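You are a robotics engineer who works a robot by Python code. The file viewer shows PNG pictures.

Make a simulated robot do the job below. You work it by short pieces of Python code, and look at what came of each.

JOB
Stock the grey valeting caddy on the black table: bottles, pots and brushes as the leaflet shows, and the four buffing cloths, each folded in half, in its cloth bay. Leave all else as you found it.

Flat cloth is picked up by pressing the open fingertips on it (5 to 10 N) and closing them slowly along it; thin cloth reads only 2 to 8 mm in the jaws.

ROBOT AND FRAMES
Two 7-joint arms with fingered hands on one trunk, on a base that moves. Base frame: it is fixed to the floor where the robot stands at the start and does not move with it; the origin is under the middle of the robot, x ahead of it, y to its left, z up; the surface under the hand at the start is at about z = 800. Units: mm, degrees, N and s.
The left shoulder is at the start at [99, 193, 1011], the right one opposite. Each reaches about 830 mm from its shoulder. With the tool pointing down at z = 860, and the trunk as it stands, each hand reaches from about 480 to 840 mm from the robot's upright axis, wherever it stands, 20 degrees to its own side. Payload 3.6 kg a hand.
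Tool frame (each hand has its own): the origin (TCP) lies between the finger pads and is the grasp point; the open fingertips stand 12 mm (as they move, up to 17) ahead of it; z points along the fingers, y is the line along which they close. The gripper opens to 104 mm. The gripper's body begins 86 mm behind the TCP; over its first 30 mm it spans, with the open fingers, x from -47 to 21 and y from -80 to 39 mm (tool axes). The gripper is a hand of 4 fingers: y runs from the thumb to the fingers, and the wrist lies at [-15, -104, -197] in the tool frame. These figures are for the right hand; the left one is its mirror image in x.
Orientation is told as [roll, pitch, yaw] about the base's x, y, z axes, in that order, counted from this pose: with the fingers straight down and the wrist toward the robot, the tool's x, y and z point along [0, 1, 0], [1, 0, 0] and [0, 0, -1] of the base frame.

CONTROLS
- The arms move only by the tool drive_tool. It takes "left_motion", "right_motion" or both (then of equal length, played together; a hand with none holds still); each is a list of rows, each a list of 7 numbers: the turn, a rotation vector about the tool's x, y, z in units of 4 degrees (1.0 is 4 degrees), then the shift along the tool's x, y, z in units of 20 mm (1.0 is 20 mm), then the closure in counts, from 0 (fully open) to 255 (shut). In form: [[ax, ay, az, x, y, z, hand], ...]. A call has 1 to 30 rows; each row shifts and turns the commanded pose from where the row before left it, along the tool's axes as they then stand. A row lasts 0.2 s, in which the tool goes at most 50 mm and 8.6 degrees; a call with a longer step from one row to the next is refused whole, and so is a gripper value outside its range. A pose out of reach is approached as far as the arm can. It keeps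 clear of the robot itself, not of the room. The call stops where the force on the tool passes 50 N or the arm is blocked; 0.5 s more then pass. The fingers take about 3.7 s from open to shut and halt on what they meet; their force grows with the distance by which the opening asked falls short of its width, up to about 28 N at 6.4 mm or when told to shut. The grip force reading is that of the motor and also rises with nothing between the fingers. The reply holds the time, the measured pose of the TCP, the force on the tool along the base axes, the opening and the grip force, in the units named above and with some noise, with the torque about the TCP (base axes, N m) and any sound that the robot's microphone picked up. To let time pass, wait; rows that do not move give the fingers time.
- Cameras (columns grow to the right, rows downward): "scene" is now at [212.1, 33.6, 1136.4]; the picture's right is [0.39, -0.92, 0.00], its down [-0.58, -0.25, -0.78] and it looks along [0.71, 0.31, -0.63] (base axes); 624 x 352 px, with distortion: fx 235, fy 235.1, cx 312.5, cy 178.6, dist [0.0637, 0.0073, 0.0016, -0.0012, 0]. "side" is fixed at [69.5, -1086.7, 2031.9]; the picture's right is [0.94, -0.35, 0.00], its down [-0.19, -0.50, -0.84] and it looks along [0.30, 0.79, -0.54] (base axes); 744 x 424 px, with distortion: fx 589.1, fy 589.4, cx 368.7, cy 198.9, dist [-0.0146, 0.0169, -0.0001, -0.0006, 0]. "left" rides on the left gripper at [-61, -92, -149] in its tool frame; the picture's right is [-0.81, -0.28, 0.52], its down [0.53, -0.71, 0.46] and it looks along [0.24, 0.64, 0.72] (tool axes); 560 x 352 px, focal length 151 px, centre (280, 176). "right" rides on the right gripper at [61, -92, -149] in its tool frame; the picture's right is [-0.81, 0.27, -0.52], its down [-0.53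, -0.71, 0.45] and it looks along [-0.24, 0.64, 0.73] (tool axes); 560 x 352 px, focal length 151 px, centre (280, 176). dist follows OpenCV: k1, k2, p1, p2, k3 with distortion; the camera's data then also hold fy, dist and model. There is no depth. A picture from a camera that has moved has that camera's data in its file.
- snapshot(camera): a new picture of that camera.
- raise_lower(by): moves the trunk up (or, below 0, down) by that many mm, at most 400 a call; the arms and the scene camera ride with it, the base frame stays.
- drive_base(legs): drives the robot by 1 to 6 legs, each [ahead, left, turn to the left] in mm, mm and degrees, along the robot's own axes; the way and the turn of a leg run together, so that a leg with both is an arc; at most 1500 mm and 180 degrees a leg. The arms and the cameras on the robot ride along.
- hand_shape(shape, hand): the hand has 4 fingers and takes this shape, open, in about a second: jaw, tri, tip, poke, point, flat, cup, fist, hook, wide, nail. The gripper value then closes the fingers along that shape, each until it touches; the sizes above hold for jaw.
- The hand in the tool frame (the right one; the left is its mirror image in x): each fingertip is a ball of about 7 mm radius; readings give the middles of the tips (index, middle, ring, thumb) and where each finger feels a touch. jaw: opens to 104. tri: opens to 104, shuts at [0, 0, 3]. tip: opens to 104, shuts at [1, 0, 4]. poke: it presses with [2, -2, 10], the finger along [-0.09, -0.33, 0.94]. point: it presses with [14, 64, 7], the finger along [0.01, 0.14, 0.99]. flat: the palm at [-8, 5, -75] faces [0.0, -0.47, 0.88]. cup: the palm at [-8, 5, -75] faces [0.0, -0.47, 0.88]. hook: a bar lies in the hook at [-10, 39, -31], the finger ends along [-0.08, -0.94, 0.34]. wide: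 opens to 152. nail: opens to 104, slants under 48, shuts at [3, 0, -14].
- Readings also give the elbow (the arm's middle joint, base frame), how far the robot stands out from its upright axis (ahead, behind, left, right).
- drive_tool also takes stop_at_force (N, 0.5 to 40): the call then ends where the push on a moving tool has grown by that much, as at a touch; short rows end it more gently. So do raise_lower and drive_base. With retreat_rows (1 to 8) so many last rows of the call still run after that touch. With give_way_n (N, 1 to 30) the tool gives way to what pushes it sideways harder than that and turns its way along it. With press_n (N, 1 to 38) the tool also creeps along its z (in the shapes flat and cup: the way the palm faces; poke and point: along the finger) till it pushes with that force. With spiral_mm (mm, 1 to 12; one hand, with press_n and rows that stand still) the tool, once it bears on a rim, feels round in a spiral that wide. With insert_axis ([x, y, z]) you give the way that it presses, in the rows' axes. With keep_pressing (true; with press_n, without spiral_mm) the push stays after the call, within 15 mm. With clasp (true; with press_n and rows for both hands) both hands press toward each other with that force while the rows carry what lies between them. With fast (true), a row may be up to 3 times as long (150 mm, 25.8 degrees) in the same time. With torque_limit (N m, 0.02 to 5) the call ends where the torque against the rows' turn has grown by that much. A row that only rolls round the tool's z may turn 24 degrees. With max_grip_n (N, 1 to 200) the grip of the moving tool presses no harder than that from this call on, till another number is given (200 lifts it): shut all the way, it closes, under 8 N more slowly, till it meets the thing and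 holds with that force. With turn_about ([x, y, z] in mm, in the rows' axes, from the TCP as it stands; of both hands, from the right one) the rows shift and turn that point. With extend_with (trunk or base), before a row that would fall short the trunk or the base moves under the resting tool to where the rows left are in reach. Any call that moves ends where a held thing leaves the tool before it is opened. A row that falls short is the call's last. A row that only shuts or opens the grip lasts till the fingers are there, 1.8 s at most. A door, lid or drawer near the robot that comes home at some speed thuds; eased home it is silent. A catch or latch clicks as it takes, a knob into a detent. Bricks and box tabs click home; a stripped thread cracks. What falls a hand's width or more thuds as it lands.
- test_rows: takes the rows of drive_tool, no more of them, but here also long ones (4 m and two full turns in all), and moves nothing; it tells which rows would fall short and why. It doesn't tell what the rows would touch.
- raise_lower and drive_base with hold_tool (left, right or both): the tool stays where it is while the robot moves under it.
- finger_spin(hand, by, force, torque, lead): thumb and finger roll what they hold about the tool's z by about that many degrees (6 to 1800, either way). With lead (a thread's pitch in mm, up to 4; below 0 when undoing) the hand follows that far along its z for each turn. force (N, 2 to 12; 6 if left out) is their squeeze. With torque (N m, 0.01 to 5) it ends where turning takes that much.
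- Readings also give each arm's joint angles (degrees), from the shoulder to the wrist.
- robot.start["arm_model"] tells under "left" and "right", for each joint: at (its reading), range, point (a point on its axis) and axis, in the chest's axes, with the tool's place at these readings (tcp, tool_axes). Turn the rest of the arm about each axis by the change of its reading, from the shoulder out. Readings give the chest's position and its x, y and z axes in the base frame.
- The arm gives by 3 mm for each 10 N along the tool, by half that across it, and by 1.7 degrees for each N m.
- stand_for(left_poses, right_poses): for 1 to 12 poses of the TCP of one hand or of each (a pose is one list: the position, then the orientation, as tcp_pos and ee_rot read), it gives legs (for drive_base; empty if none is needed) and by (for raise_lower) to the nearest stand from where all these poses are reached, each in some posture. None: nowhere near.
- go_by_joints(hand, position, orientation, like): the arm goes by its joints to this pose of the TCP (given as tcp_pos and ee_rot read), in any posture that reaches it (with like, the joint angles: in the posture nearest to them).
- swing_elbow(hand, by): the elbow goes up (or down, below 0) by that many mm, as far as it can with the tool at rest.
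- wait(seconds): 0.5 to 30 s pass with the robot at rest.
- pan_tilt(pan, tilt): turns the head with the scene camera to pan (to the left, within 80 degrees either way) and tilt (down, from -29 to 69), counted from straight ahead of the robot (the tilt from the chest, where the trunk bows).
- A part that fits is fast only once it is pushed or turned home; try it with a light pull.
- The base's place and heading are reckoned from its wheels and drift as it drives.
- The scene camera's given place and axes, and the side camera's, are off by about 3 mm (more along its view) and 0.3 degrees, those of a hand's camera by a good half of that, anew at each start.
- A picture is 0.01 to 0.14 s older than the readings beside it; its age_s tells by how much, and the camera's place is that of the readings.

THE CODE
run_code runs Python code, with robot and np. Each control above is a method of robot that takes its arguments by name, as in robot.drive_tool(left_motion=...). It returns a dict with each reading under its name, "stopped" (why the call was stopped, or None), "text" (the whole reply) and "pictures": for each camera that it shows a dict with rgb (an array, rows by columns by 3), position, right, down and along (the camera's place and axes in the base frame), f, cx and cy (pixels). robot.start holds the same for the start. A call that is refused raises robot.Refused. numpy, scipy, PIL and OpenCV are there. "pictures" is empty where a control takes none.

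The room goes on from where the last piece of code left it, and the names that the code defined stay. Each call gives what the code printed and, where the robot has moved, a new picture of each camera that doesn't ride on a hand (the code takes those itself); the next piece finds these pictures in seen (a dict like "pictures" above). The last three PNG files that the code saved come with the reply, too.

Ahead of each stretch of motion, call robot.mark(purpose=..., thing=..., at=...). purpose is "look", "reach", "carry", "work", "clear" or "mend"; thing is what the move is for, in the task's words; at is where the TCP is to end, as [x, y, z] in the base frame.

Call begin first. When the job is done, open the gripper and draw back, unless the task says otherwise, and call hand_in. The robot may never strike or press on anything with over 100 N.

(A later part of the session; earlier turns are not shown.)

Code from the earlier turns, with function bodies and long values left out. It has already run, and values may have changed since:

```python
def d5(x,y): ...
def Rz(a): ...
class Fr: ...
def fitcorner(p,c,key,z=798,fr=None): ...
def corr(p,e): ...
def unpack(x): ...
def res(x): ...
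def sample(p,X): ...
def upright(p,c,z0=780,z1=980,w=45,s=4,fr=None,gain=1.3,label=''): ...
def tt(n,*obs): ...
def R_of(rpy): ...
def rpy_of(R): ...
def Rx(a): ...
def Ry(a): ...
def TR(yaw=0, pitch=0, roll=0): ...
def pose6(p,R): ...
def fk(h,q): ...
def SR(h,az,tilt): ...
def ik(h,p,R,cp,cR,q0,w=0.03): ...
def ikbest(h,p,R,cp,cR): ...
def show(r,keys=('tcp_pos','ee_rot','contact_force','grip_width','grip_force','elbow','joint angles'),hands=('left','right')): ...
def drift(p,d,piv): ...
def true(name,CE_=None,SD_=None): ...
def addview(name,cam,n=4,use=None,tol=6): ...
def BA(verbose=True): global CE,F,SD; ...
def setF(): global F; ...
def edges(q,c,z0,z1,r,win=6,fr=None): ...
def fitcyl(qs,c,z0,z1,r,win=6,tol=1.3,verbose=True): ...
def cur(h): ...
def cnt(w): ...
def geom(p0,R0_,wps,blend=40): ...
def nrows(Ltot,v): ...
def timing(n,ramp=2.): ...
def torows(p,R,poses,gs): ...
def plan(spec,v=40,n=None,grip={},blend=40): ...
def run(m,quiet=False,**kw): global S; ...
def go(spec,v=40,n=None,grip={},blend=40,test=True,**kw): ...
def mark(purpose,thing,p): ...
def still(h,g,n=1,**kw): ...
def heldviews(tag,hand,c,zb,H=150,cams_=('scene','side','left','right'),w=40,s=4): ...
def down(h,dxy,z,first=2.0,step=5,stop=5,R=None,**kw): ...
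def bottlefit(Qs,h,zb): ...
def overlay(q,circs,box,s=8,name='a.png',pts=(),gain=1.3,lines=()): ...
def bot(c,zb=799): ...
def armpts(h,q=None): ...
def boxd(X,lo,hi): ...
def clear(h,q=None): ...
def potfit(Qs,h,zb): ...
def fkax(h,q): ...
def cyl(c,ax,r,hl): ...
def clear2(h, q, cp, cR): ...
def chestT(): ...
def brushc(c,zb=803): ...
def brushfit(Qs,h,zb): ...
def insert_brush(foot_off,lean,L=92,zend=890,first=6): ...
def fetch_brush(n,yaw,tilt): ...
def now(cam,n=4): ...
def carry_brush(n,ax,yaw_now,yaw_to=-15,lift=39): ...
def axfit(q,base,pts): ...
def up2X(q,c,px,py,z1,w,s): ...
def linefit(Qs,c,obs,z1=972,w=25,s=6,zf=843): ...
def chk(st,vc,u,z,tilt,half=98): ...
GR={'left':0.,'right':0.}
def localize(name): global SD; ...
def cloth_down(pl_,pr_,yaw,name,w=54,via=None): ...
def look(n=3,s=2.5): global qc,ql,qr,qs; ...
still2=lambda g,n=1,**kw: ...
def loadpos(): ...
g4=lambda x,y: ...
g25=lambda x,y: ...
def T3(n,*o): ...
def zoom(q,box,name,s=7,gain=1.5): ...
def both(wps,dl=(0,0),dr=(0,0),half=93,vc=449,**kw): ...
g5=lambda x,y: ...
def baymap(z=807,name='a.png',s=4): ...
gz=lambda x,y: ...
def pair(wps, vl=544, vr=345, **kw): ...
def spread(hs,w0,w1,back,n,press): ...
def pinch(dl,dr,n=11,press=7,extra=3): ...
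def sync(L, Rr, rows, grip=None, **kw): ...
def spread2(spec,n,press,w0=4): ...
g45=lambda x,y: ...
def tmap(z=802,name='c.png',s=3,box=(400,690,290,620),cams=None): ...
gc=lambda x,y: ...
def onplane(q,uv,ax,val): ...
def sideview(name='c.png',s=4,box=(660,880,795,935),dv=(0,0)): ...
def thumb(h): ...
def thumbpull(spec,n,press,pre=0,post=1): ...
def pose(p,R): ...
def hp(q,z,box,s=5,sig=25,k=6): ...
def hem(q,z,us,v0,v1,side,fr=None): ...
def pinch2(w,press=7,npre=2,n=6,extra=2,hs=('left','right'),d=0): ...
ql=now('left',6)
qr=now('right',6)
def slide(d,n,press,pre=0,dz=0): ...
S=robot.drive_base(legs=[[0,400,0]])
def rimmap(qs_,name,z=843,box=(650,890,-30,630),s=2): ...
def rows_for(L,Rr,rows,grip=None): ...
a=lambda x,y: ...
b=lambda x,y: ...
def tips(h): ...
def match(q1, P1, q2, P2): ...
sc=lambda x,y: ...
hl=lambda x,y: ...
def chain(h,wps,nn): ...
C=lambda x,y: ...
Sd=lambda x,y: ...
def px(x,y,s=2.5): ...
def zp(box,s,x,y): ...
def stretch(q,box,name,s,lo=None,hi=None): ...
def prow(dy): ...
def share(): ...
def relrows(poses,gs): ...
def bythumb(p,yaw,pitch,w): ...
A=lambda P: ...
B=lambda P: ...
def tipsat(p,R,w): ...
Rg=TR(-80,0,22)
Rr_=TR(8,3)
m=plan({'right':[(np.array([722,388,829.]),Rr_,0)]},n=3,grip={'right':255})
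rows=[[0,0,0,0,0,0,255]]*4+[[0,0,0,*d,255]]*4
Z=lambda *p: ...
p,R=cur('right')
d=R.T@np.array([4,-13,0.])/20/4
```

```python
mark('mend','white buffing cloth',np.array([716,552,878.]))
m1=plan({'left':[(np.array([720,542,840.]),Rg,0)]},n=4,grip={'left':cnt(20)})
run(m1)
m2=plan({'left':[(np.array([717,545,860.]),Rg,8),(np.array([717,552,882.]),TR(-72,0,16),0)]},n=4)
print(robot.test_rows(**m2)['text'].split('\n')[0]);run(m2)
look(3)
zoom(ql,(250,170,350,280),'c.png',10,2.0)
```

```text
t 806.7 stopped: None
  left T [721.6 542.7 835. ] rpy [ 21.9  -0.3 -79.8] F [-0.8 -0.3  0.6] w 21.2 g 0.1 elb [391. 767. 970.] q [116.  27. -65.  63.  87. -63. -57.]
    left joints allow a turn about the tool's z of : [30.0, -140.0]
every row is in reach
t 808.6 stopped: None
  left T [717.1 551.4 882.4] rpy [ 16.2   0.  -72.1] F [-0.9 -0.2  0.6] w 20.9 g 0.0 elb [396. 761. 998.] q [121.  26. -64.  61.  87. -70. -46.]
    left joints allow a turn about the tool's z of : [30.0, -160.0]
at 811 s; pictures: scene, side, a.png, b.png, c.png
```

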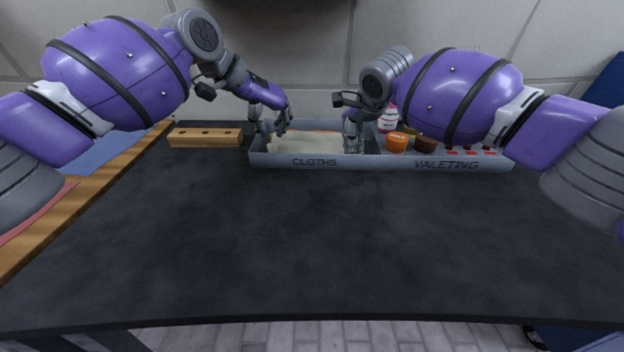

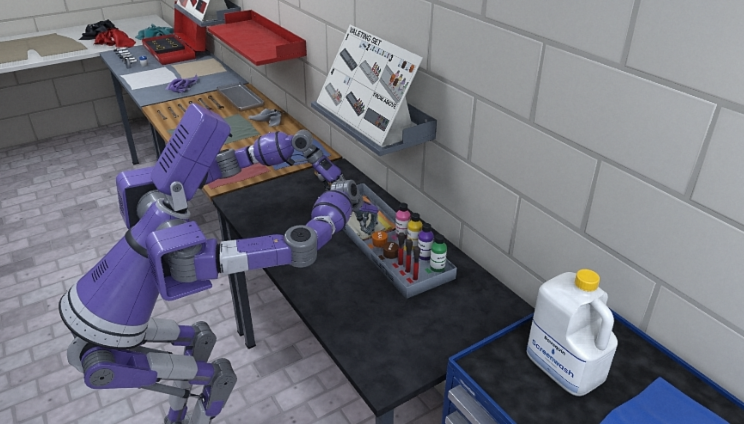

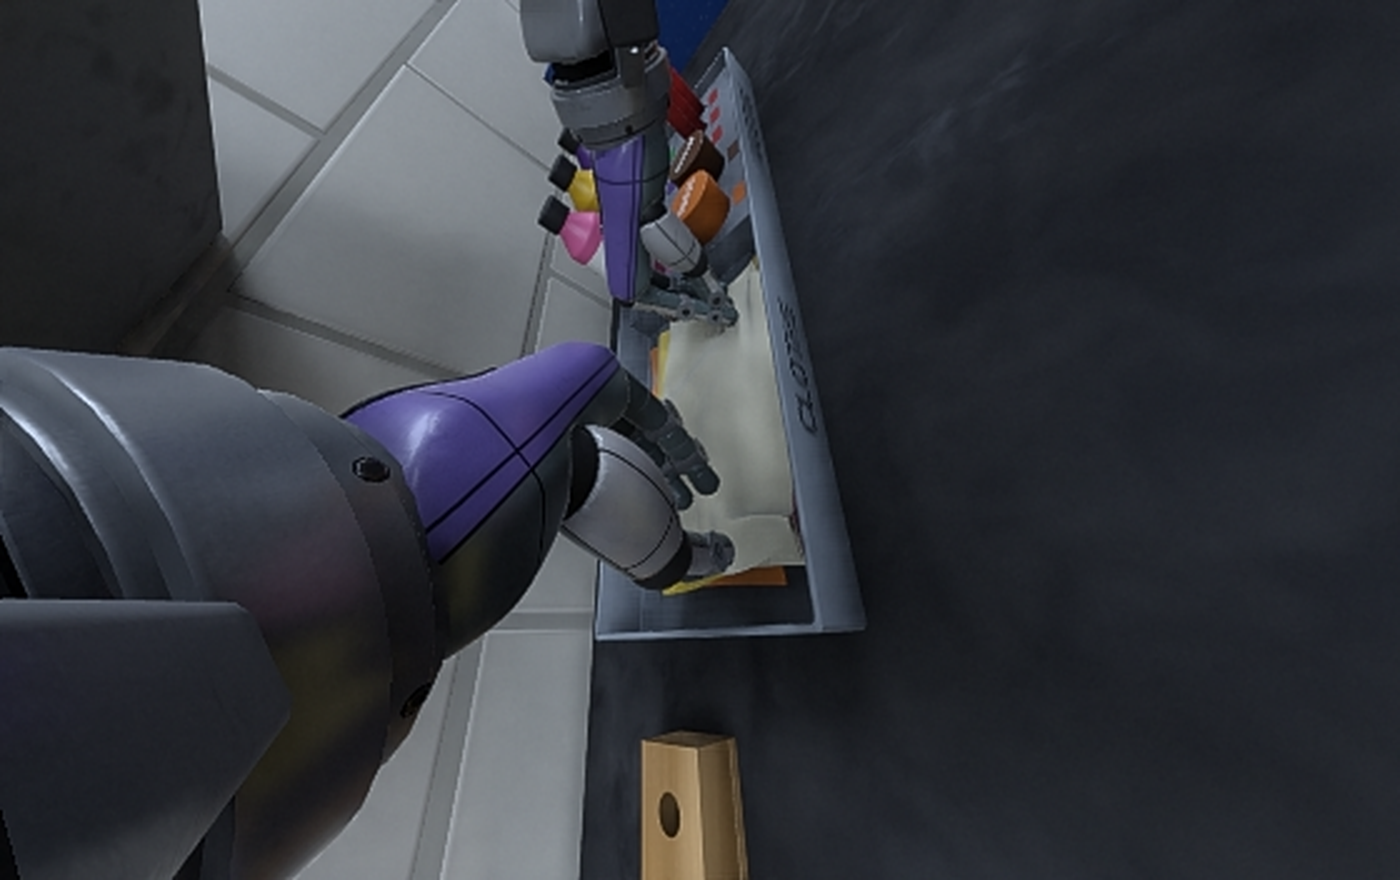

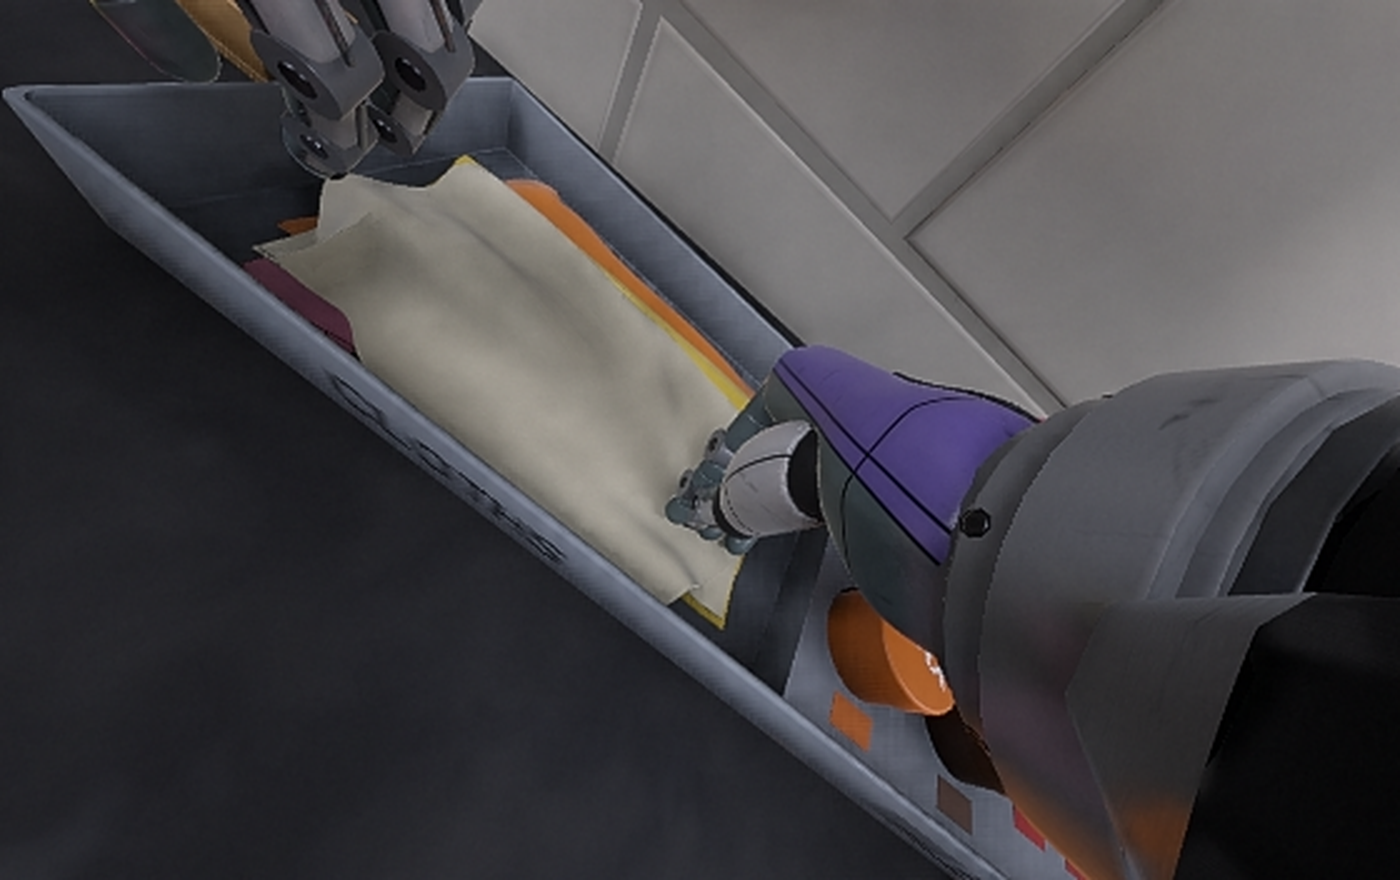

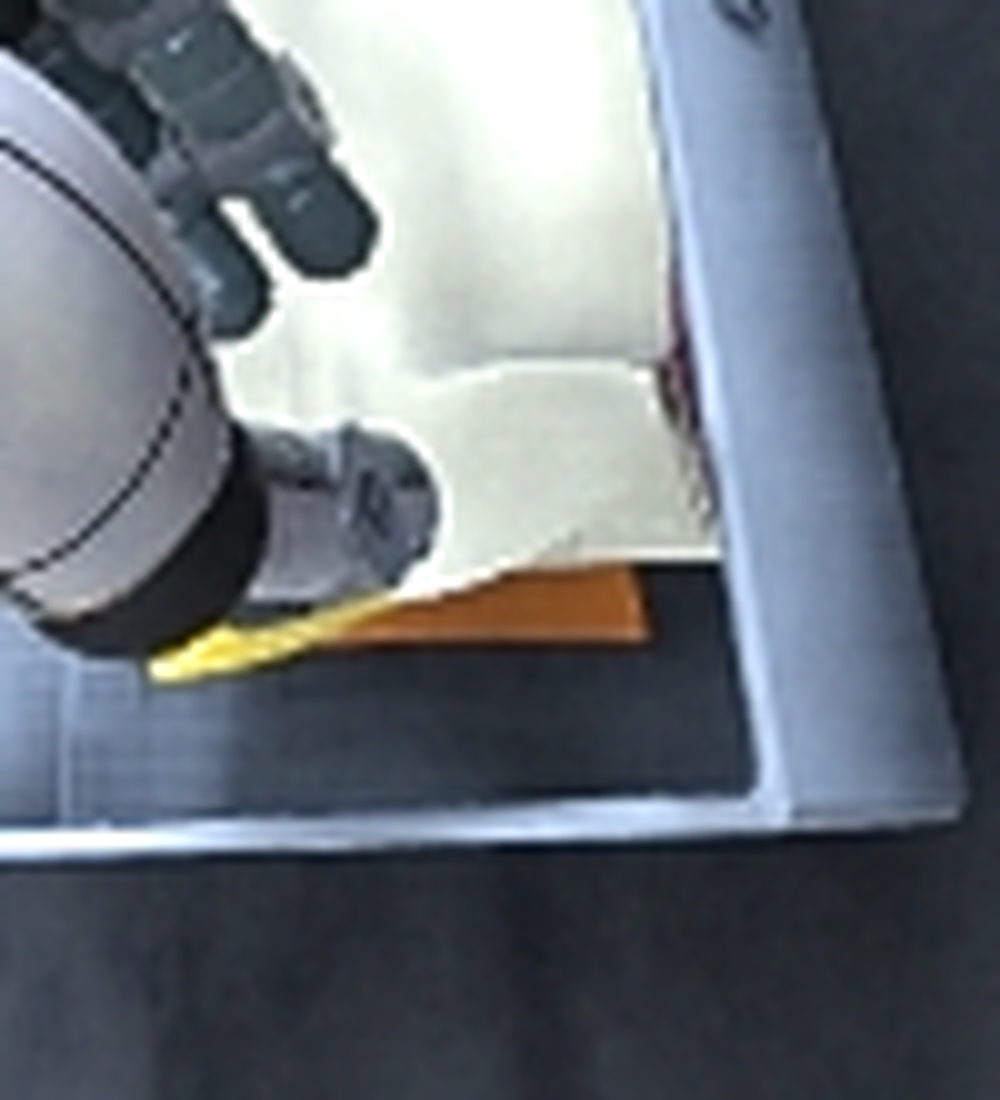

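```python
zoom(qr,(85,50,205,160),'b.png',10,1.8)
baymap(815,'a.png')
for nm,p in [('c1',(252,248)),('c2',(272,252)),('ridge end',(295,252)),('ridge mid',(335,235)),('ridge top',(372,214)),('hump',(320,200)),('hump2',(335,180))]:
    print(nm,[onplane(qr,px(*p),2,z).round(0) for z in (812,822,832)])
C=lambda *p:zp((250,170),10,*p)
for nm,p in [('tipL',(705,530)),('ridge end',(655,372)),('ridge',(520,362)),('ridge2',(420,385)),('side',(580,535)),('lowside',(715,558))]:
    print(nm,[onplane(ql,C(*p),2,z).round(0) for z in (812,822,832)])
```

```text
c1 [array([707., 567., 812.]), array([703., 558., 822.]), array([699., 548., 832.])]
c2 [array([711., 563., 812.]), array([706., 554., 822.]), array([702., 545., 832.])]
ridge end [array([716., 560., 812.]), array([712., 551., 822.]), array([707., 542., 832.])]
ridge mid [array([734., 562., 812.]), array([728., 553., 822.]), array([723., 544., 832.])]
ridge top [array([755., 567., 812.]), array([748., 558., 822.]), array([741., 548., 832.])]
hump [array([744., 580., 812.]), array([737., 570., 822.]), array([731., 560., 832.])]
hump2 [array([757., 588., 812.]), array([750., 578., 822.]), array([743., 567., 832.])]
tipL [array([711., 568., 812.]), array([705., 570., 822.]), array([699., 572., 832.])]
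ridge end [array([715., 544., 812.]), array([708., 548., 822.]), array([702., 551., 832.])]
ridge [array([739., 536., 812.]), array([732., 540., 822.]), array([724., 543., 832.])]
ridge2 [array([761., 534., 812.]), array([752., 538., 822.]), array([744., 542., 832.])]
side [array([733., 565., 812.]), array([726., 567., 822.]), array([718., 569., 832.])]
lowside [array([711., 572., 812.]), array([705., 574., 822.]), array([699., 576., 832.])]
at 811 s; pictures: b.png, a.png
```

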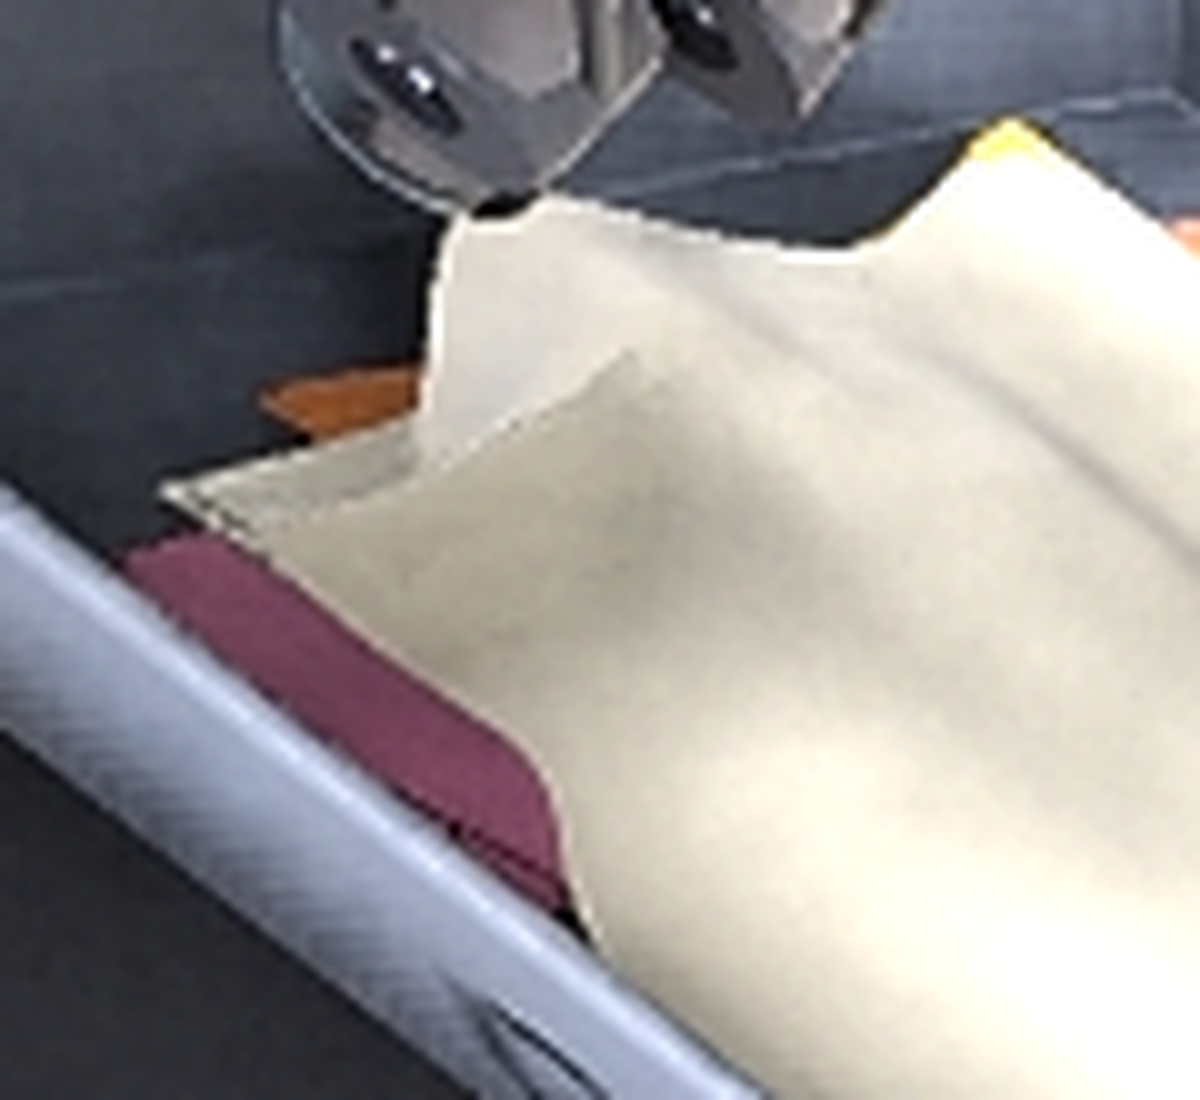

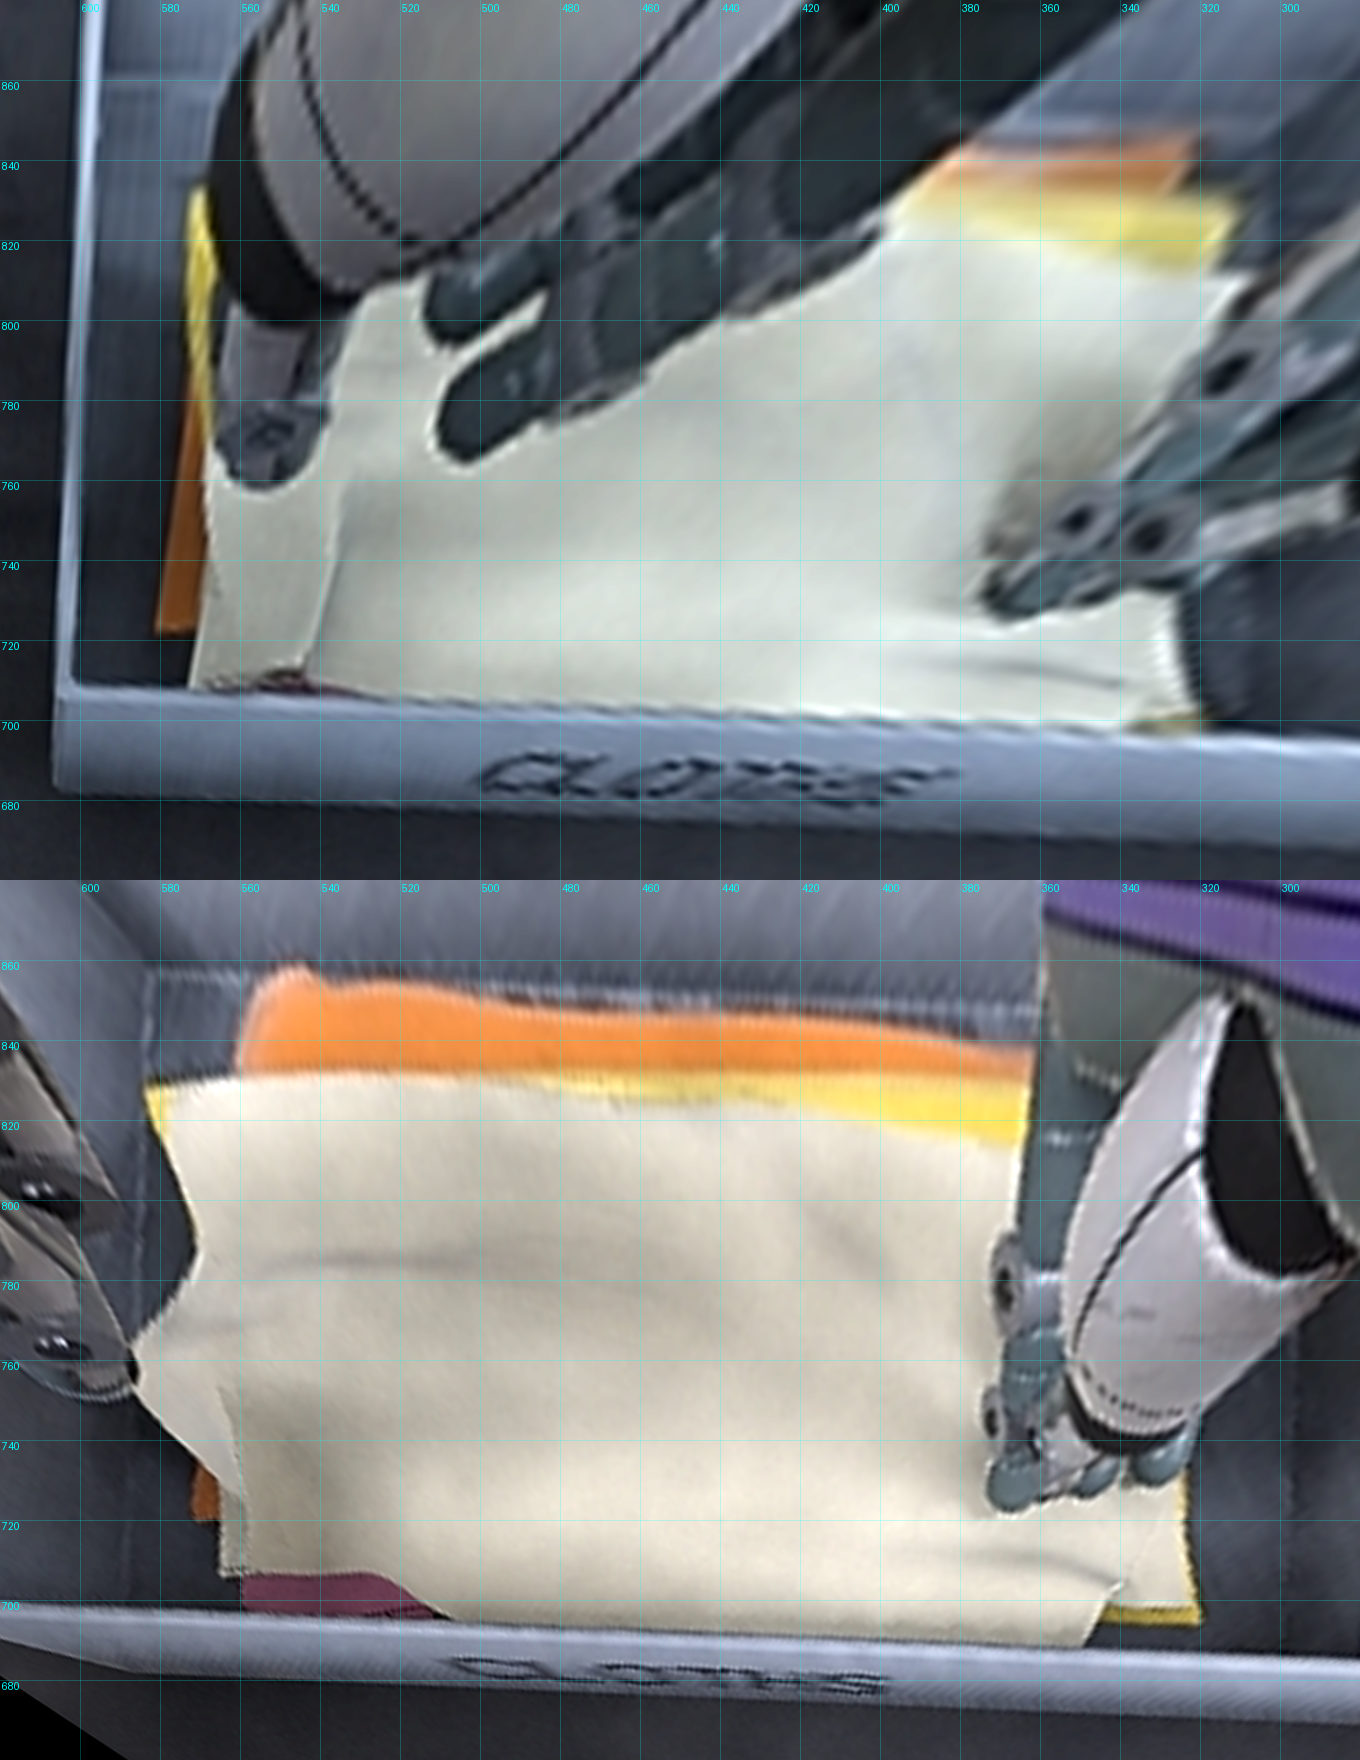

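```python
Rp_=TR(-75,0,21);Pp=np.array([722.5,558,825.5])
mark('mend','white buffing cloth',Pp)
m=plan({'left':[(np.array([720,559,850.]),Rp_,8),(Pp,Rp_,0)]},n=8,grip={'left':([0,0.5,1],[GR['left'],255,255])})
t=robot.test_rows(**m)['text'];print(t.split('\n')[0])
run(m);print(tips('left'))
run({'left_motion':[[0,0,0,0,0,0,255]]*3},press_n=4,keep_pressing=True);print(tips('left'))
look(1)
zoom(ql,(230,170,330,280),'c.png',10,2.0)
```

```text
every row is in reach
t 813.9 stopped: None
  left T [722.8 558.1 825.7] rpy [ 21.1   0.  -75. ] F [-0.6 -0.3  2.2] w 0.0 g 28.3 elb [388. 775. 967.] q [115.  28. -66.  65.  85. -61. -51.]
    left joints allow a turn about the tool's z of : [30.0, -130.0]
[[720.2 551.2 819.5]
 [735.2 560.1 827.4]
 [747.4 564.2 835.5]
 [725.2 556.9 825.9]]
t 814.8 stopped: None
  left T [723.1 558.1 825. ] rpy [ 21.1   0.  -75.1] F [-0.9 -0.3  3.4] w 0.0 g 27.9 elb [388. 775. 967.] q [115.  28. -66.  65.  85. -61. -52.]
    left_mean force : [-0.7, -0.54, 3.28]
    left_still pressing with : 4
    right_mean force : [-0.97, 1.63, 3.3]
    left joints allow a turn about the tool's z of : [30.0, -130.0]
[[720.5 551.2 818.8]
 [735.5 560.  826.7]
 [747.7 564.1 834.8]
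 [725.5 556.9 825.2]]
at 816 s; pictures: scene, side, a.png, b.png, c.png
```

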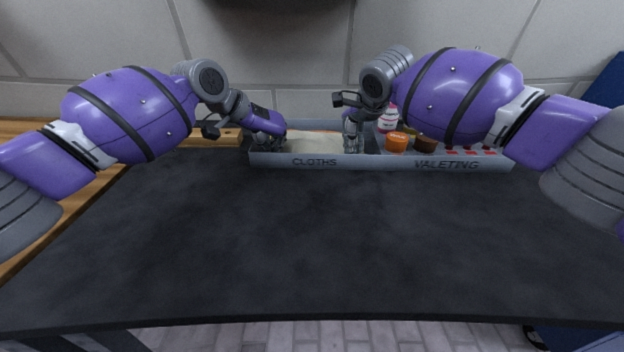

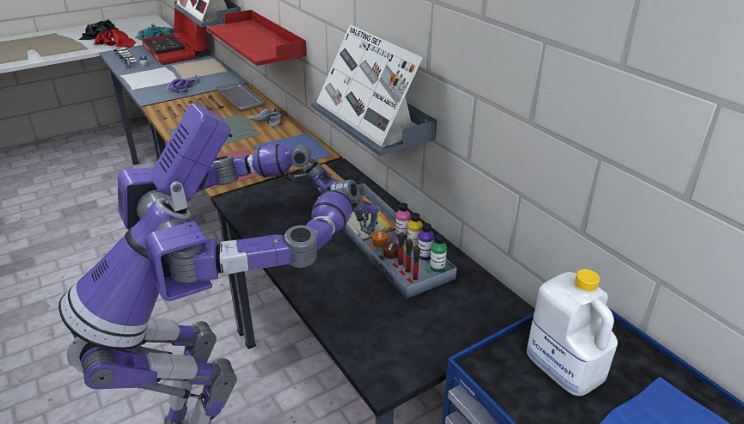

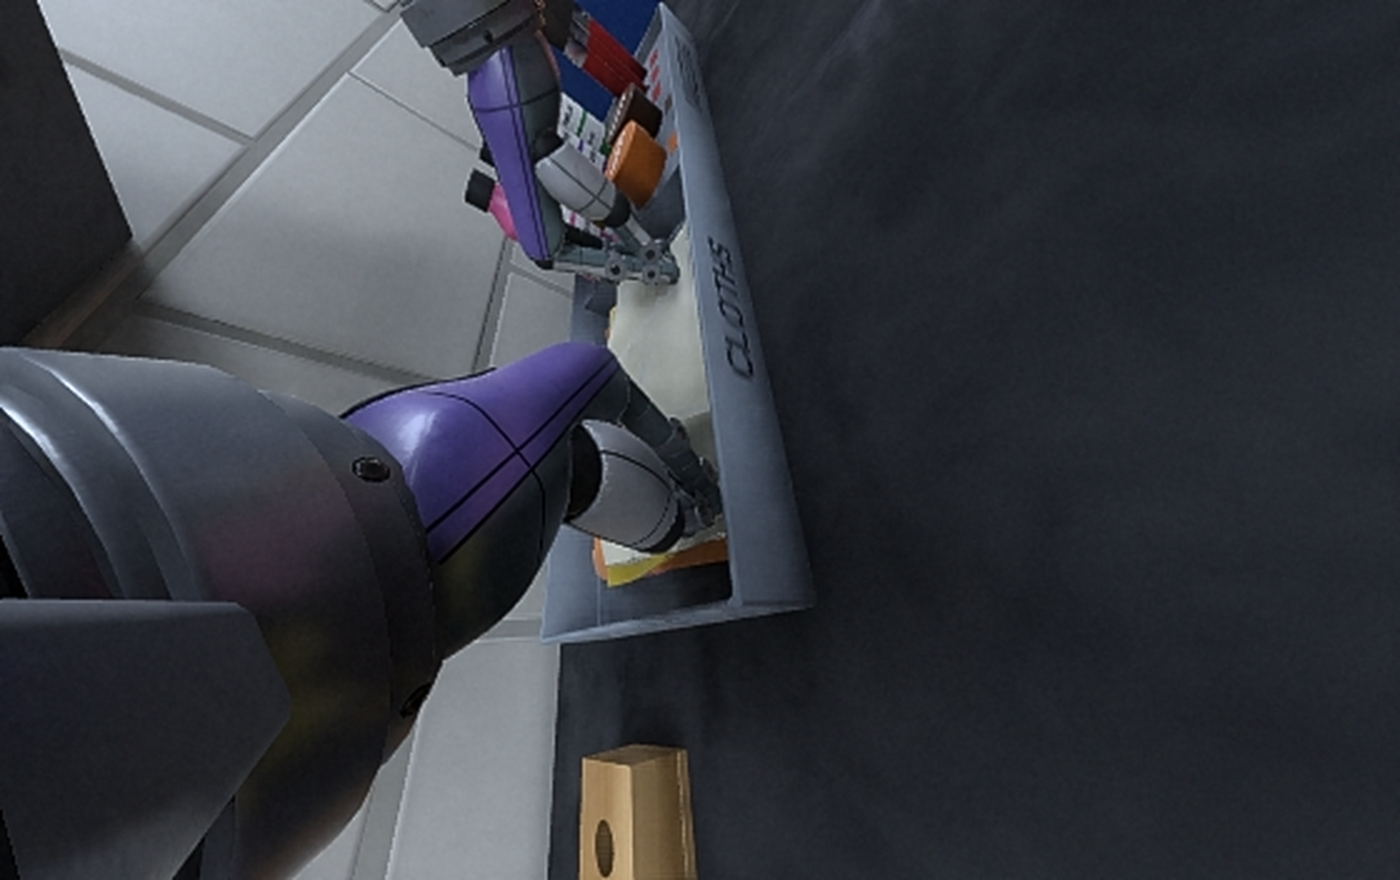

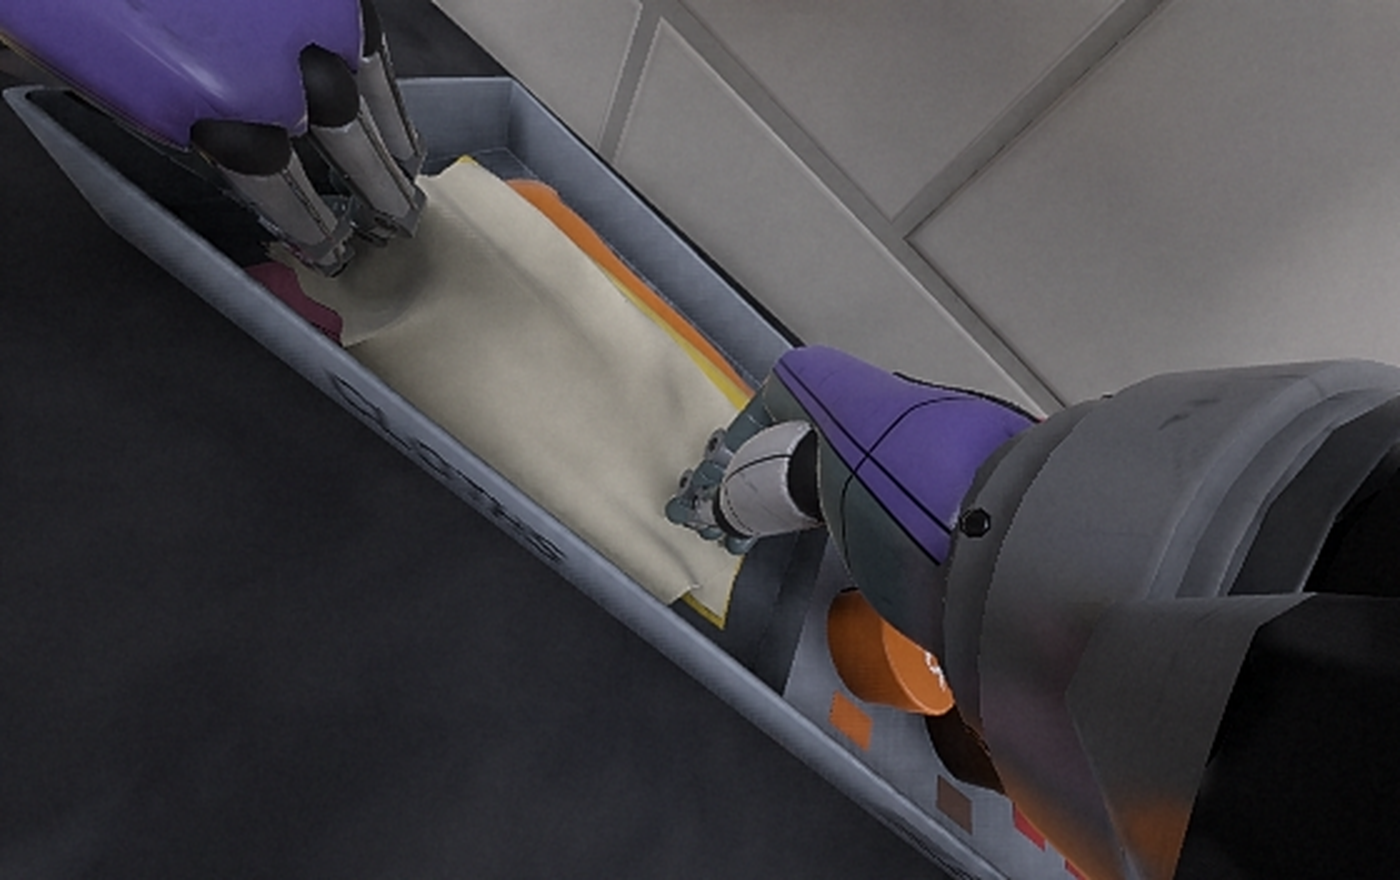

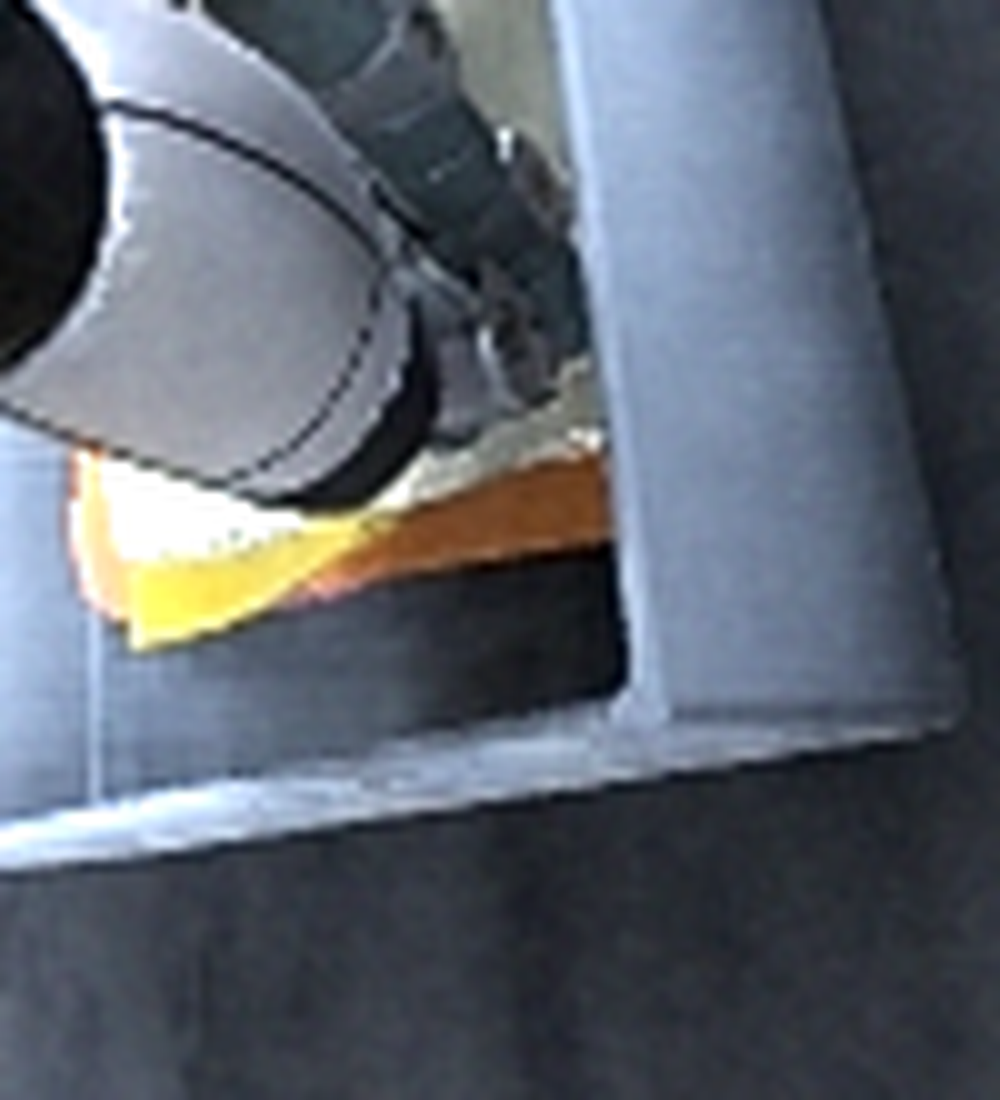

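```python
mark('mend','white buffing cloth',np.array([741,351,823.]))
p,R=cur('right')
d=R.T@np.array([12,-13,0.])/20/5;d[2]=0
run({'right_motion':[[0,0,0,*d,255]]*5},press_n=3)
show(S)
look(2)
zoom(qr,(200,170,340,300),'c.png',8,1.5)
baymap(812,'a.png')
```

```text
t 817.5 stopped: None
  right T [739.9 349.5 823.2] rpy [0.3 3.2 8.1] F [-2.   2.6  3.5] w 0.0 g 28.3 elb [ 401.  175. 1004.] q [ 124.   22.  -82.   59. -113.   65. -149.]
    left_still pressing with : 4
    right joints allow a turn about the tool's z of : [60.0, -10.0]
t 817.5 stopped: None
  left T [722.9 557.9 825. ] rpy [ 21.1  -0.1 -75.1] F [-0.9 -0.7  3.4] w 0.0 g 28.0 elb [388. 774. 967.] q [115.  28. -66.  65.  85. -61. -52.]
  right T [739.9 349.5 823.2] rpy [0.3 3.2 8.1] F [-2.   2.6  3.5] w 0.0 g 28.3 elb [ 401.  175. 1004.] q [ 124.   22.  -82.   59. -113.   65. -149.]
    left_still pressing with : 4
    right joints allow a turn about the tool's z of : [60.0, -10.0]
at 819 s; pictures: scene, side, b.png, c.png, a.png
```

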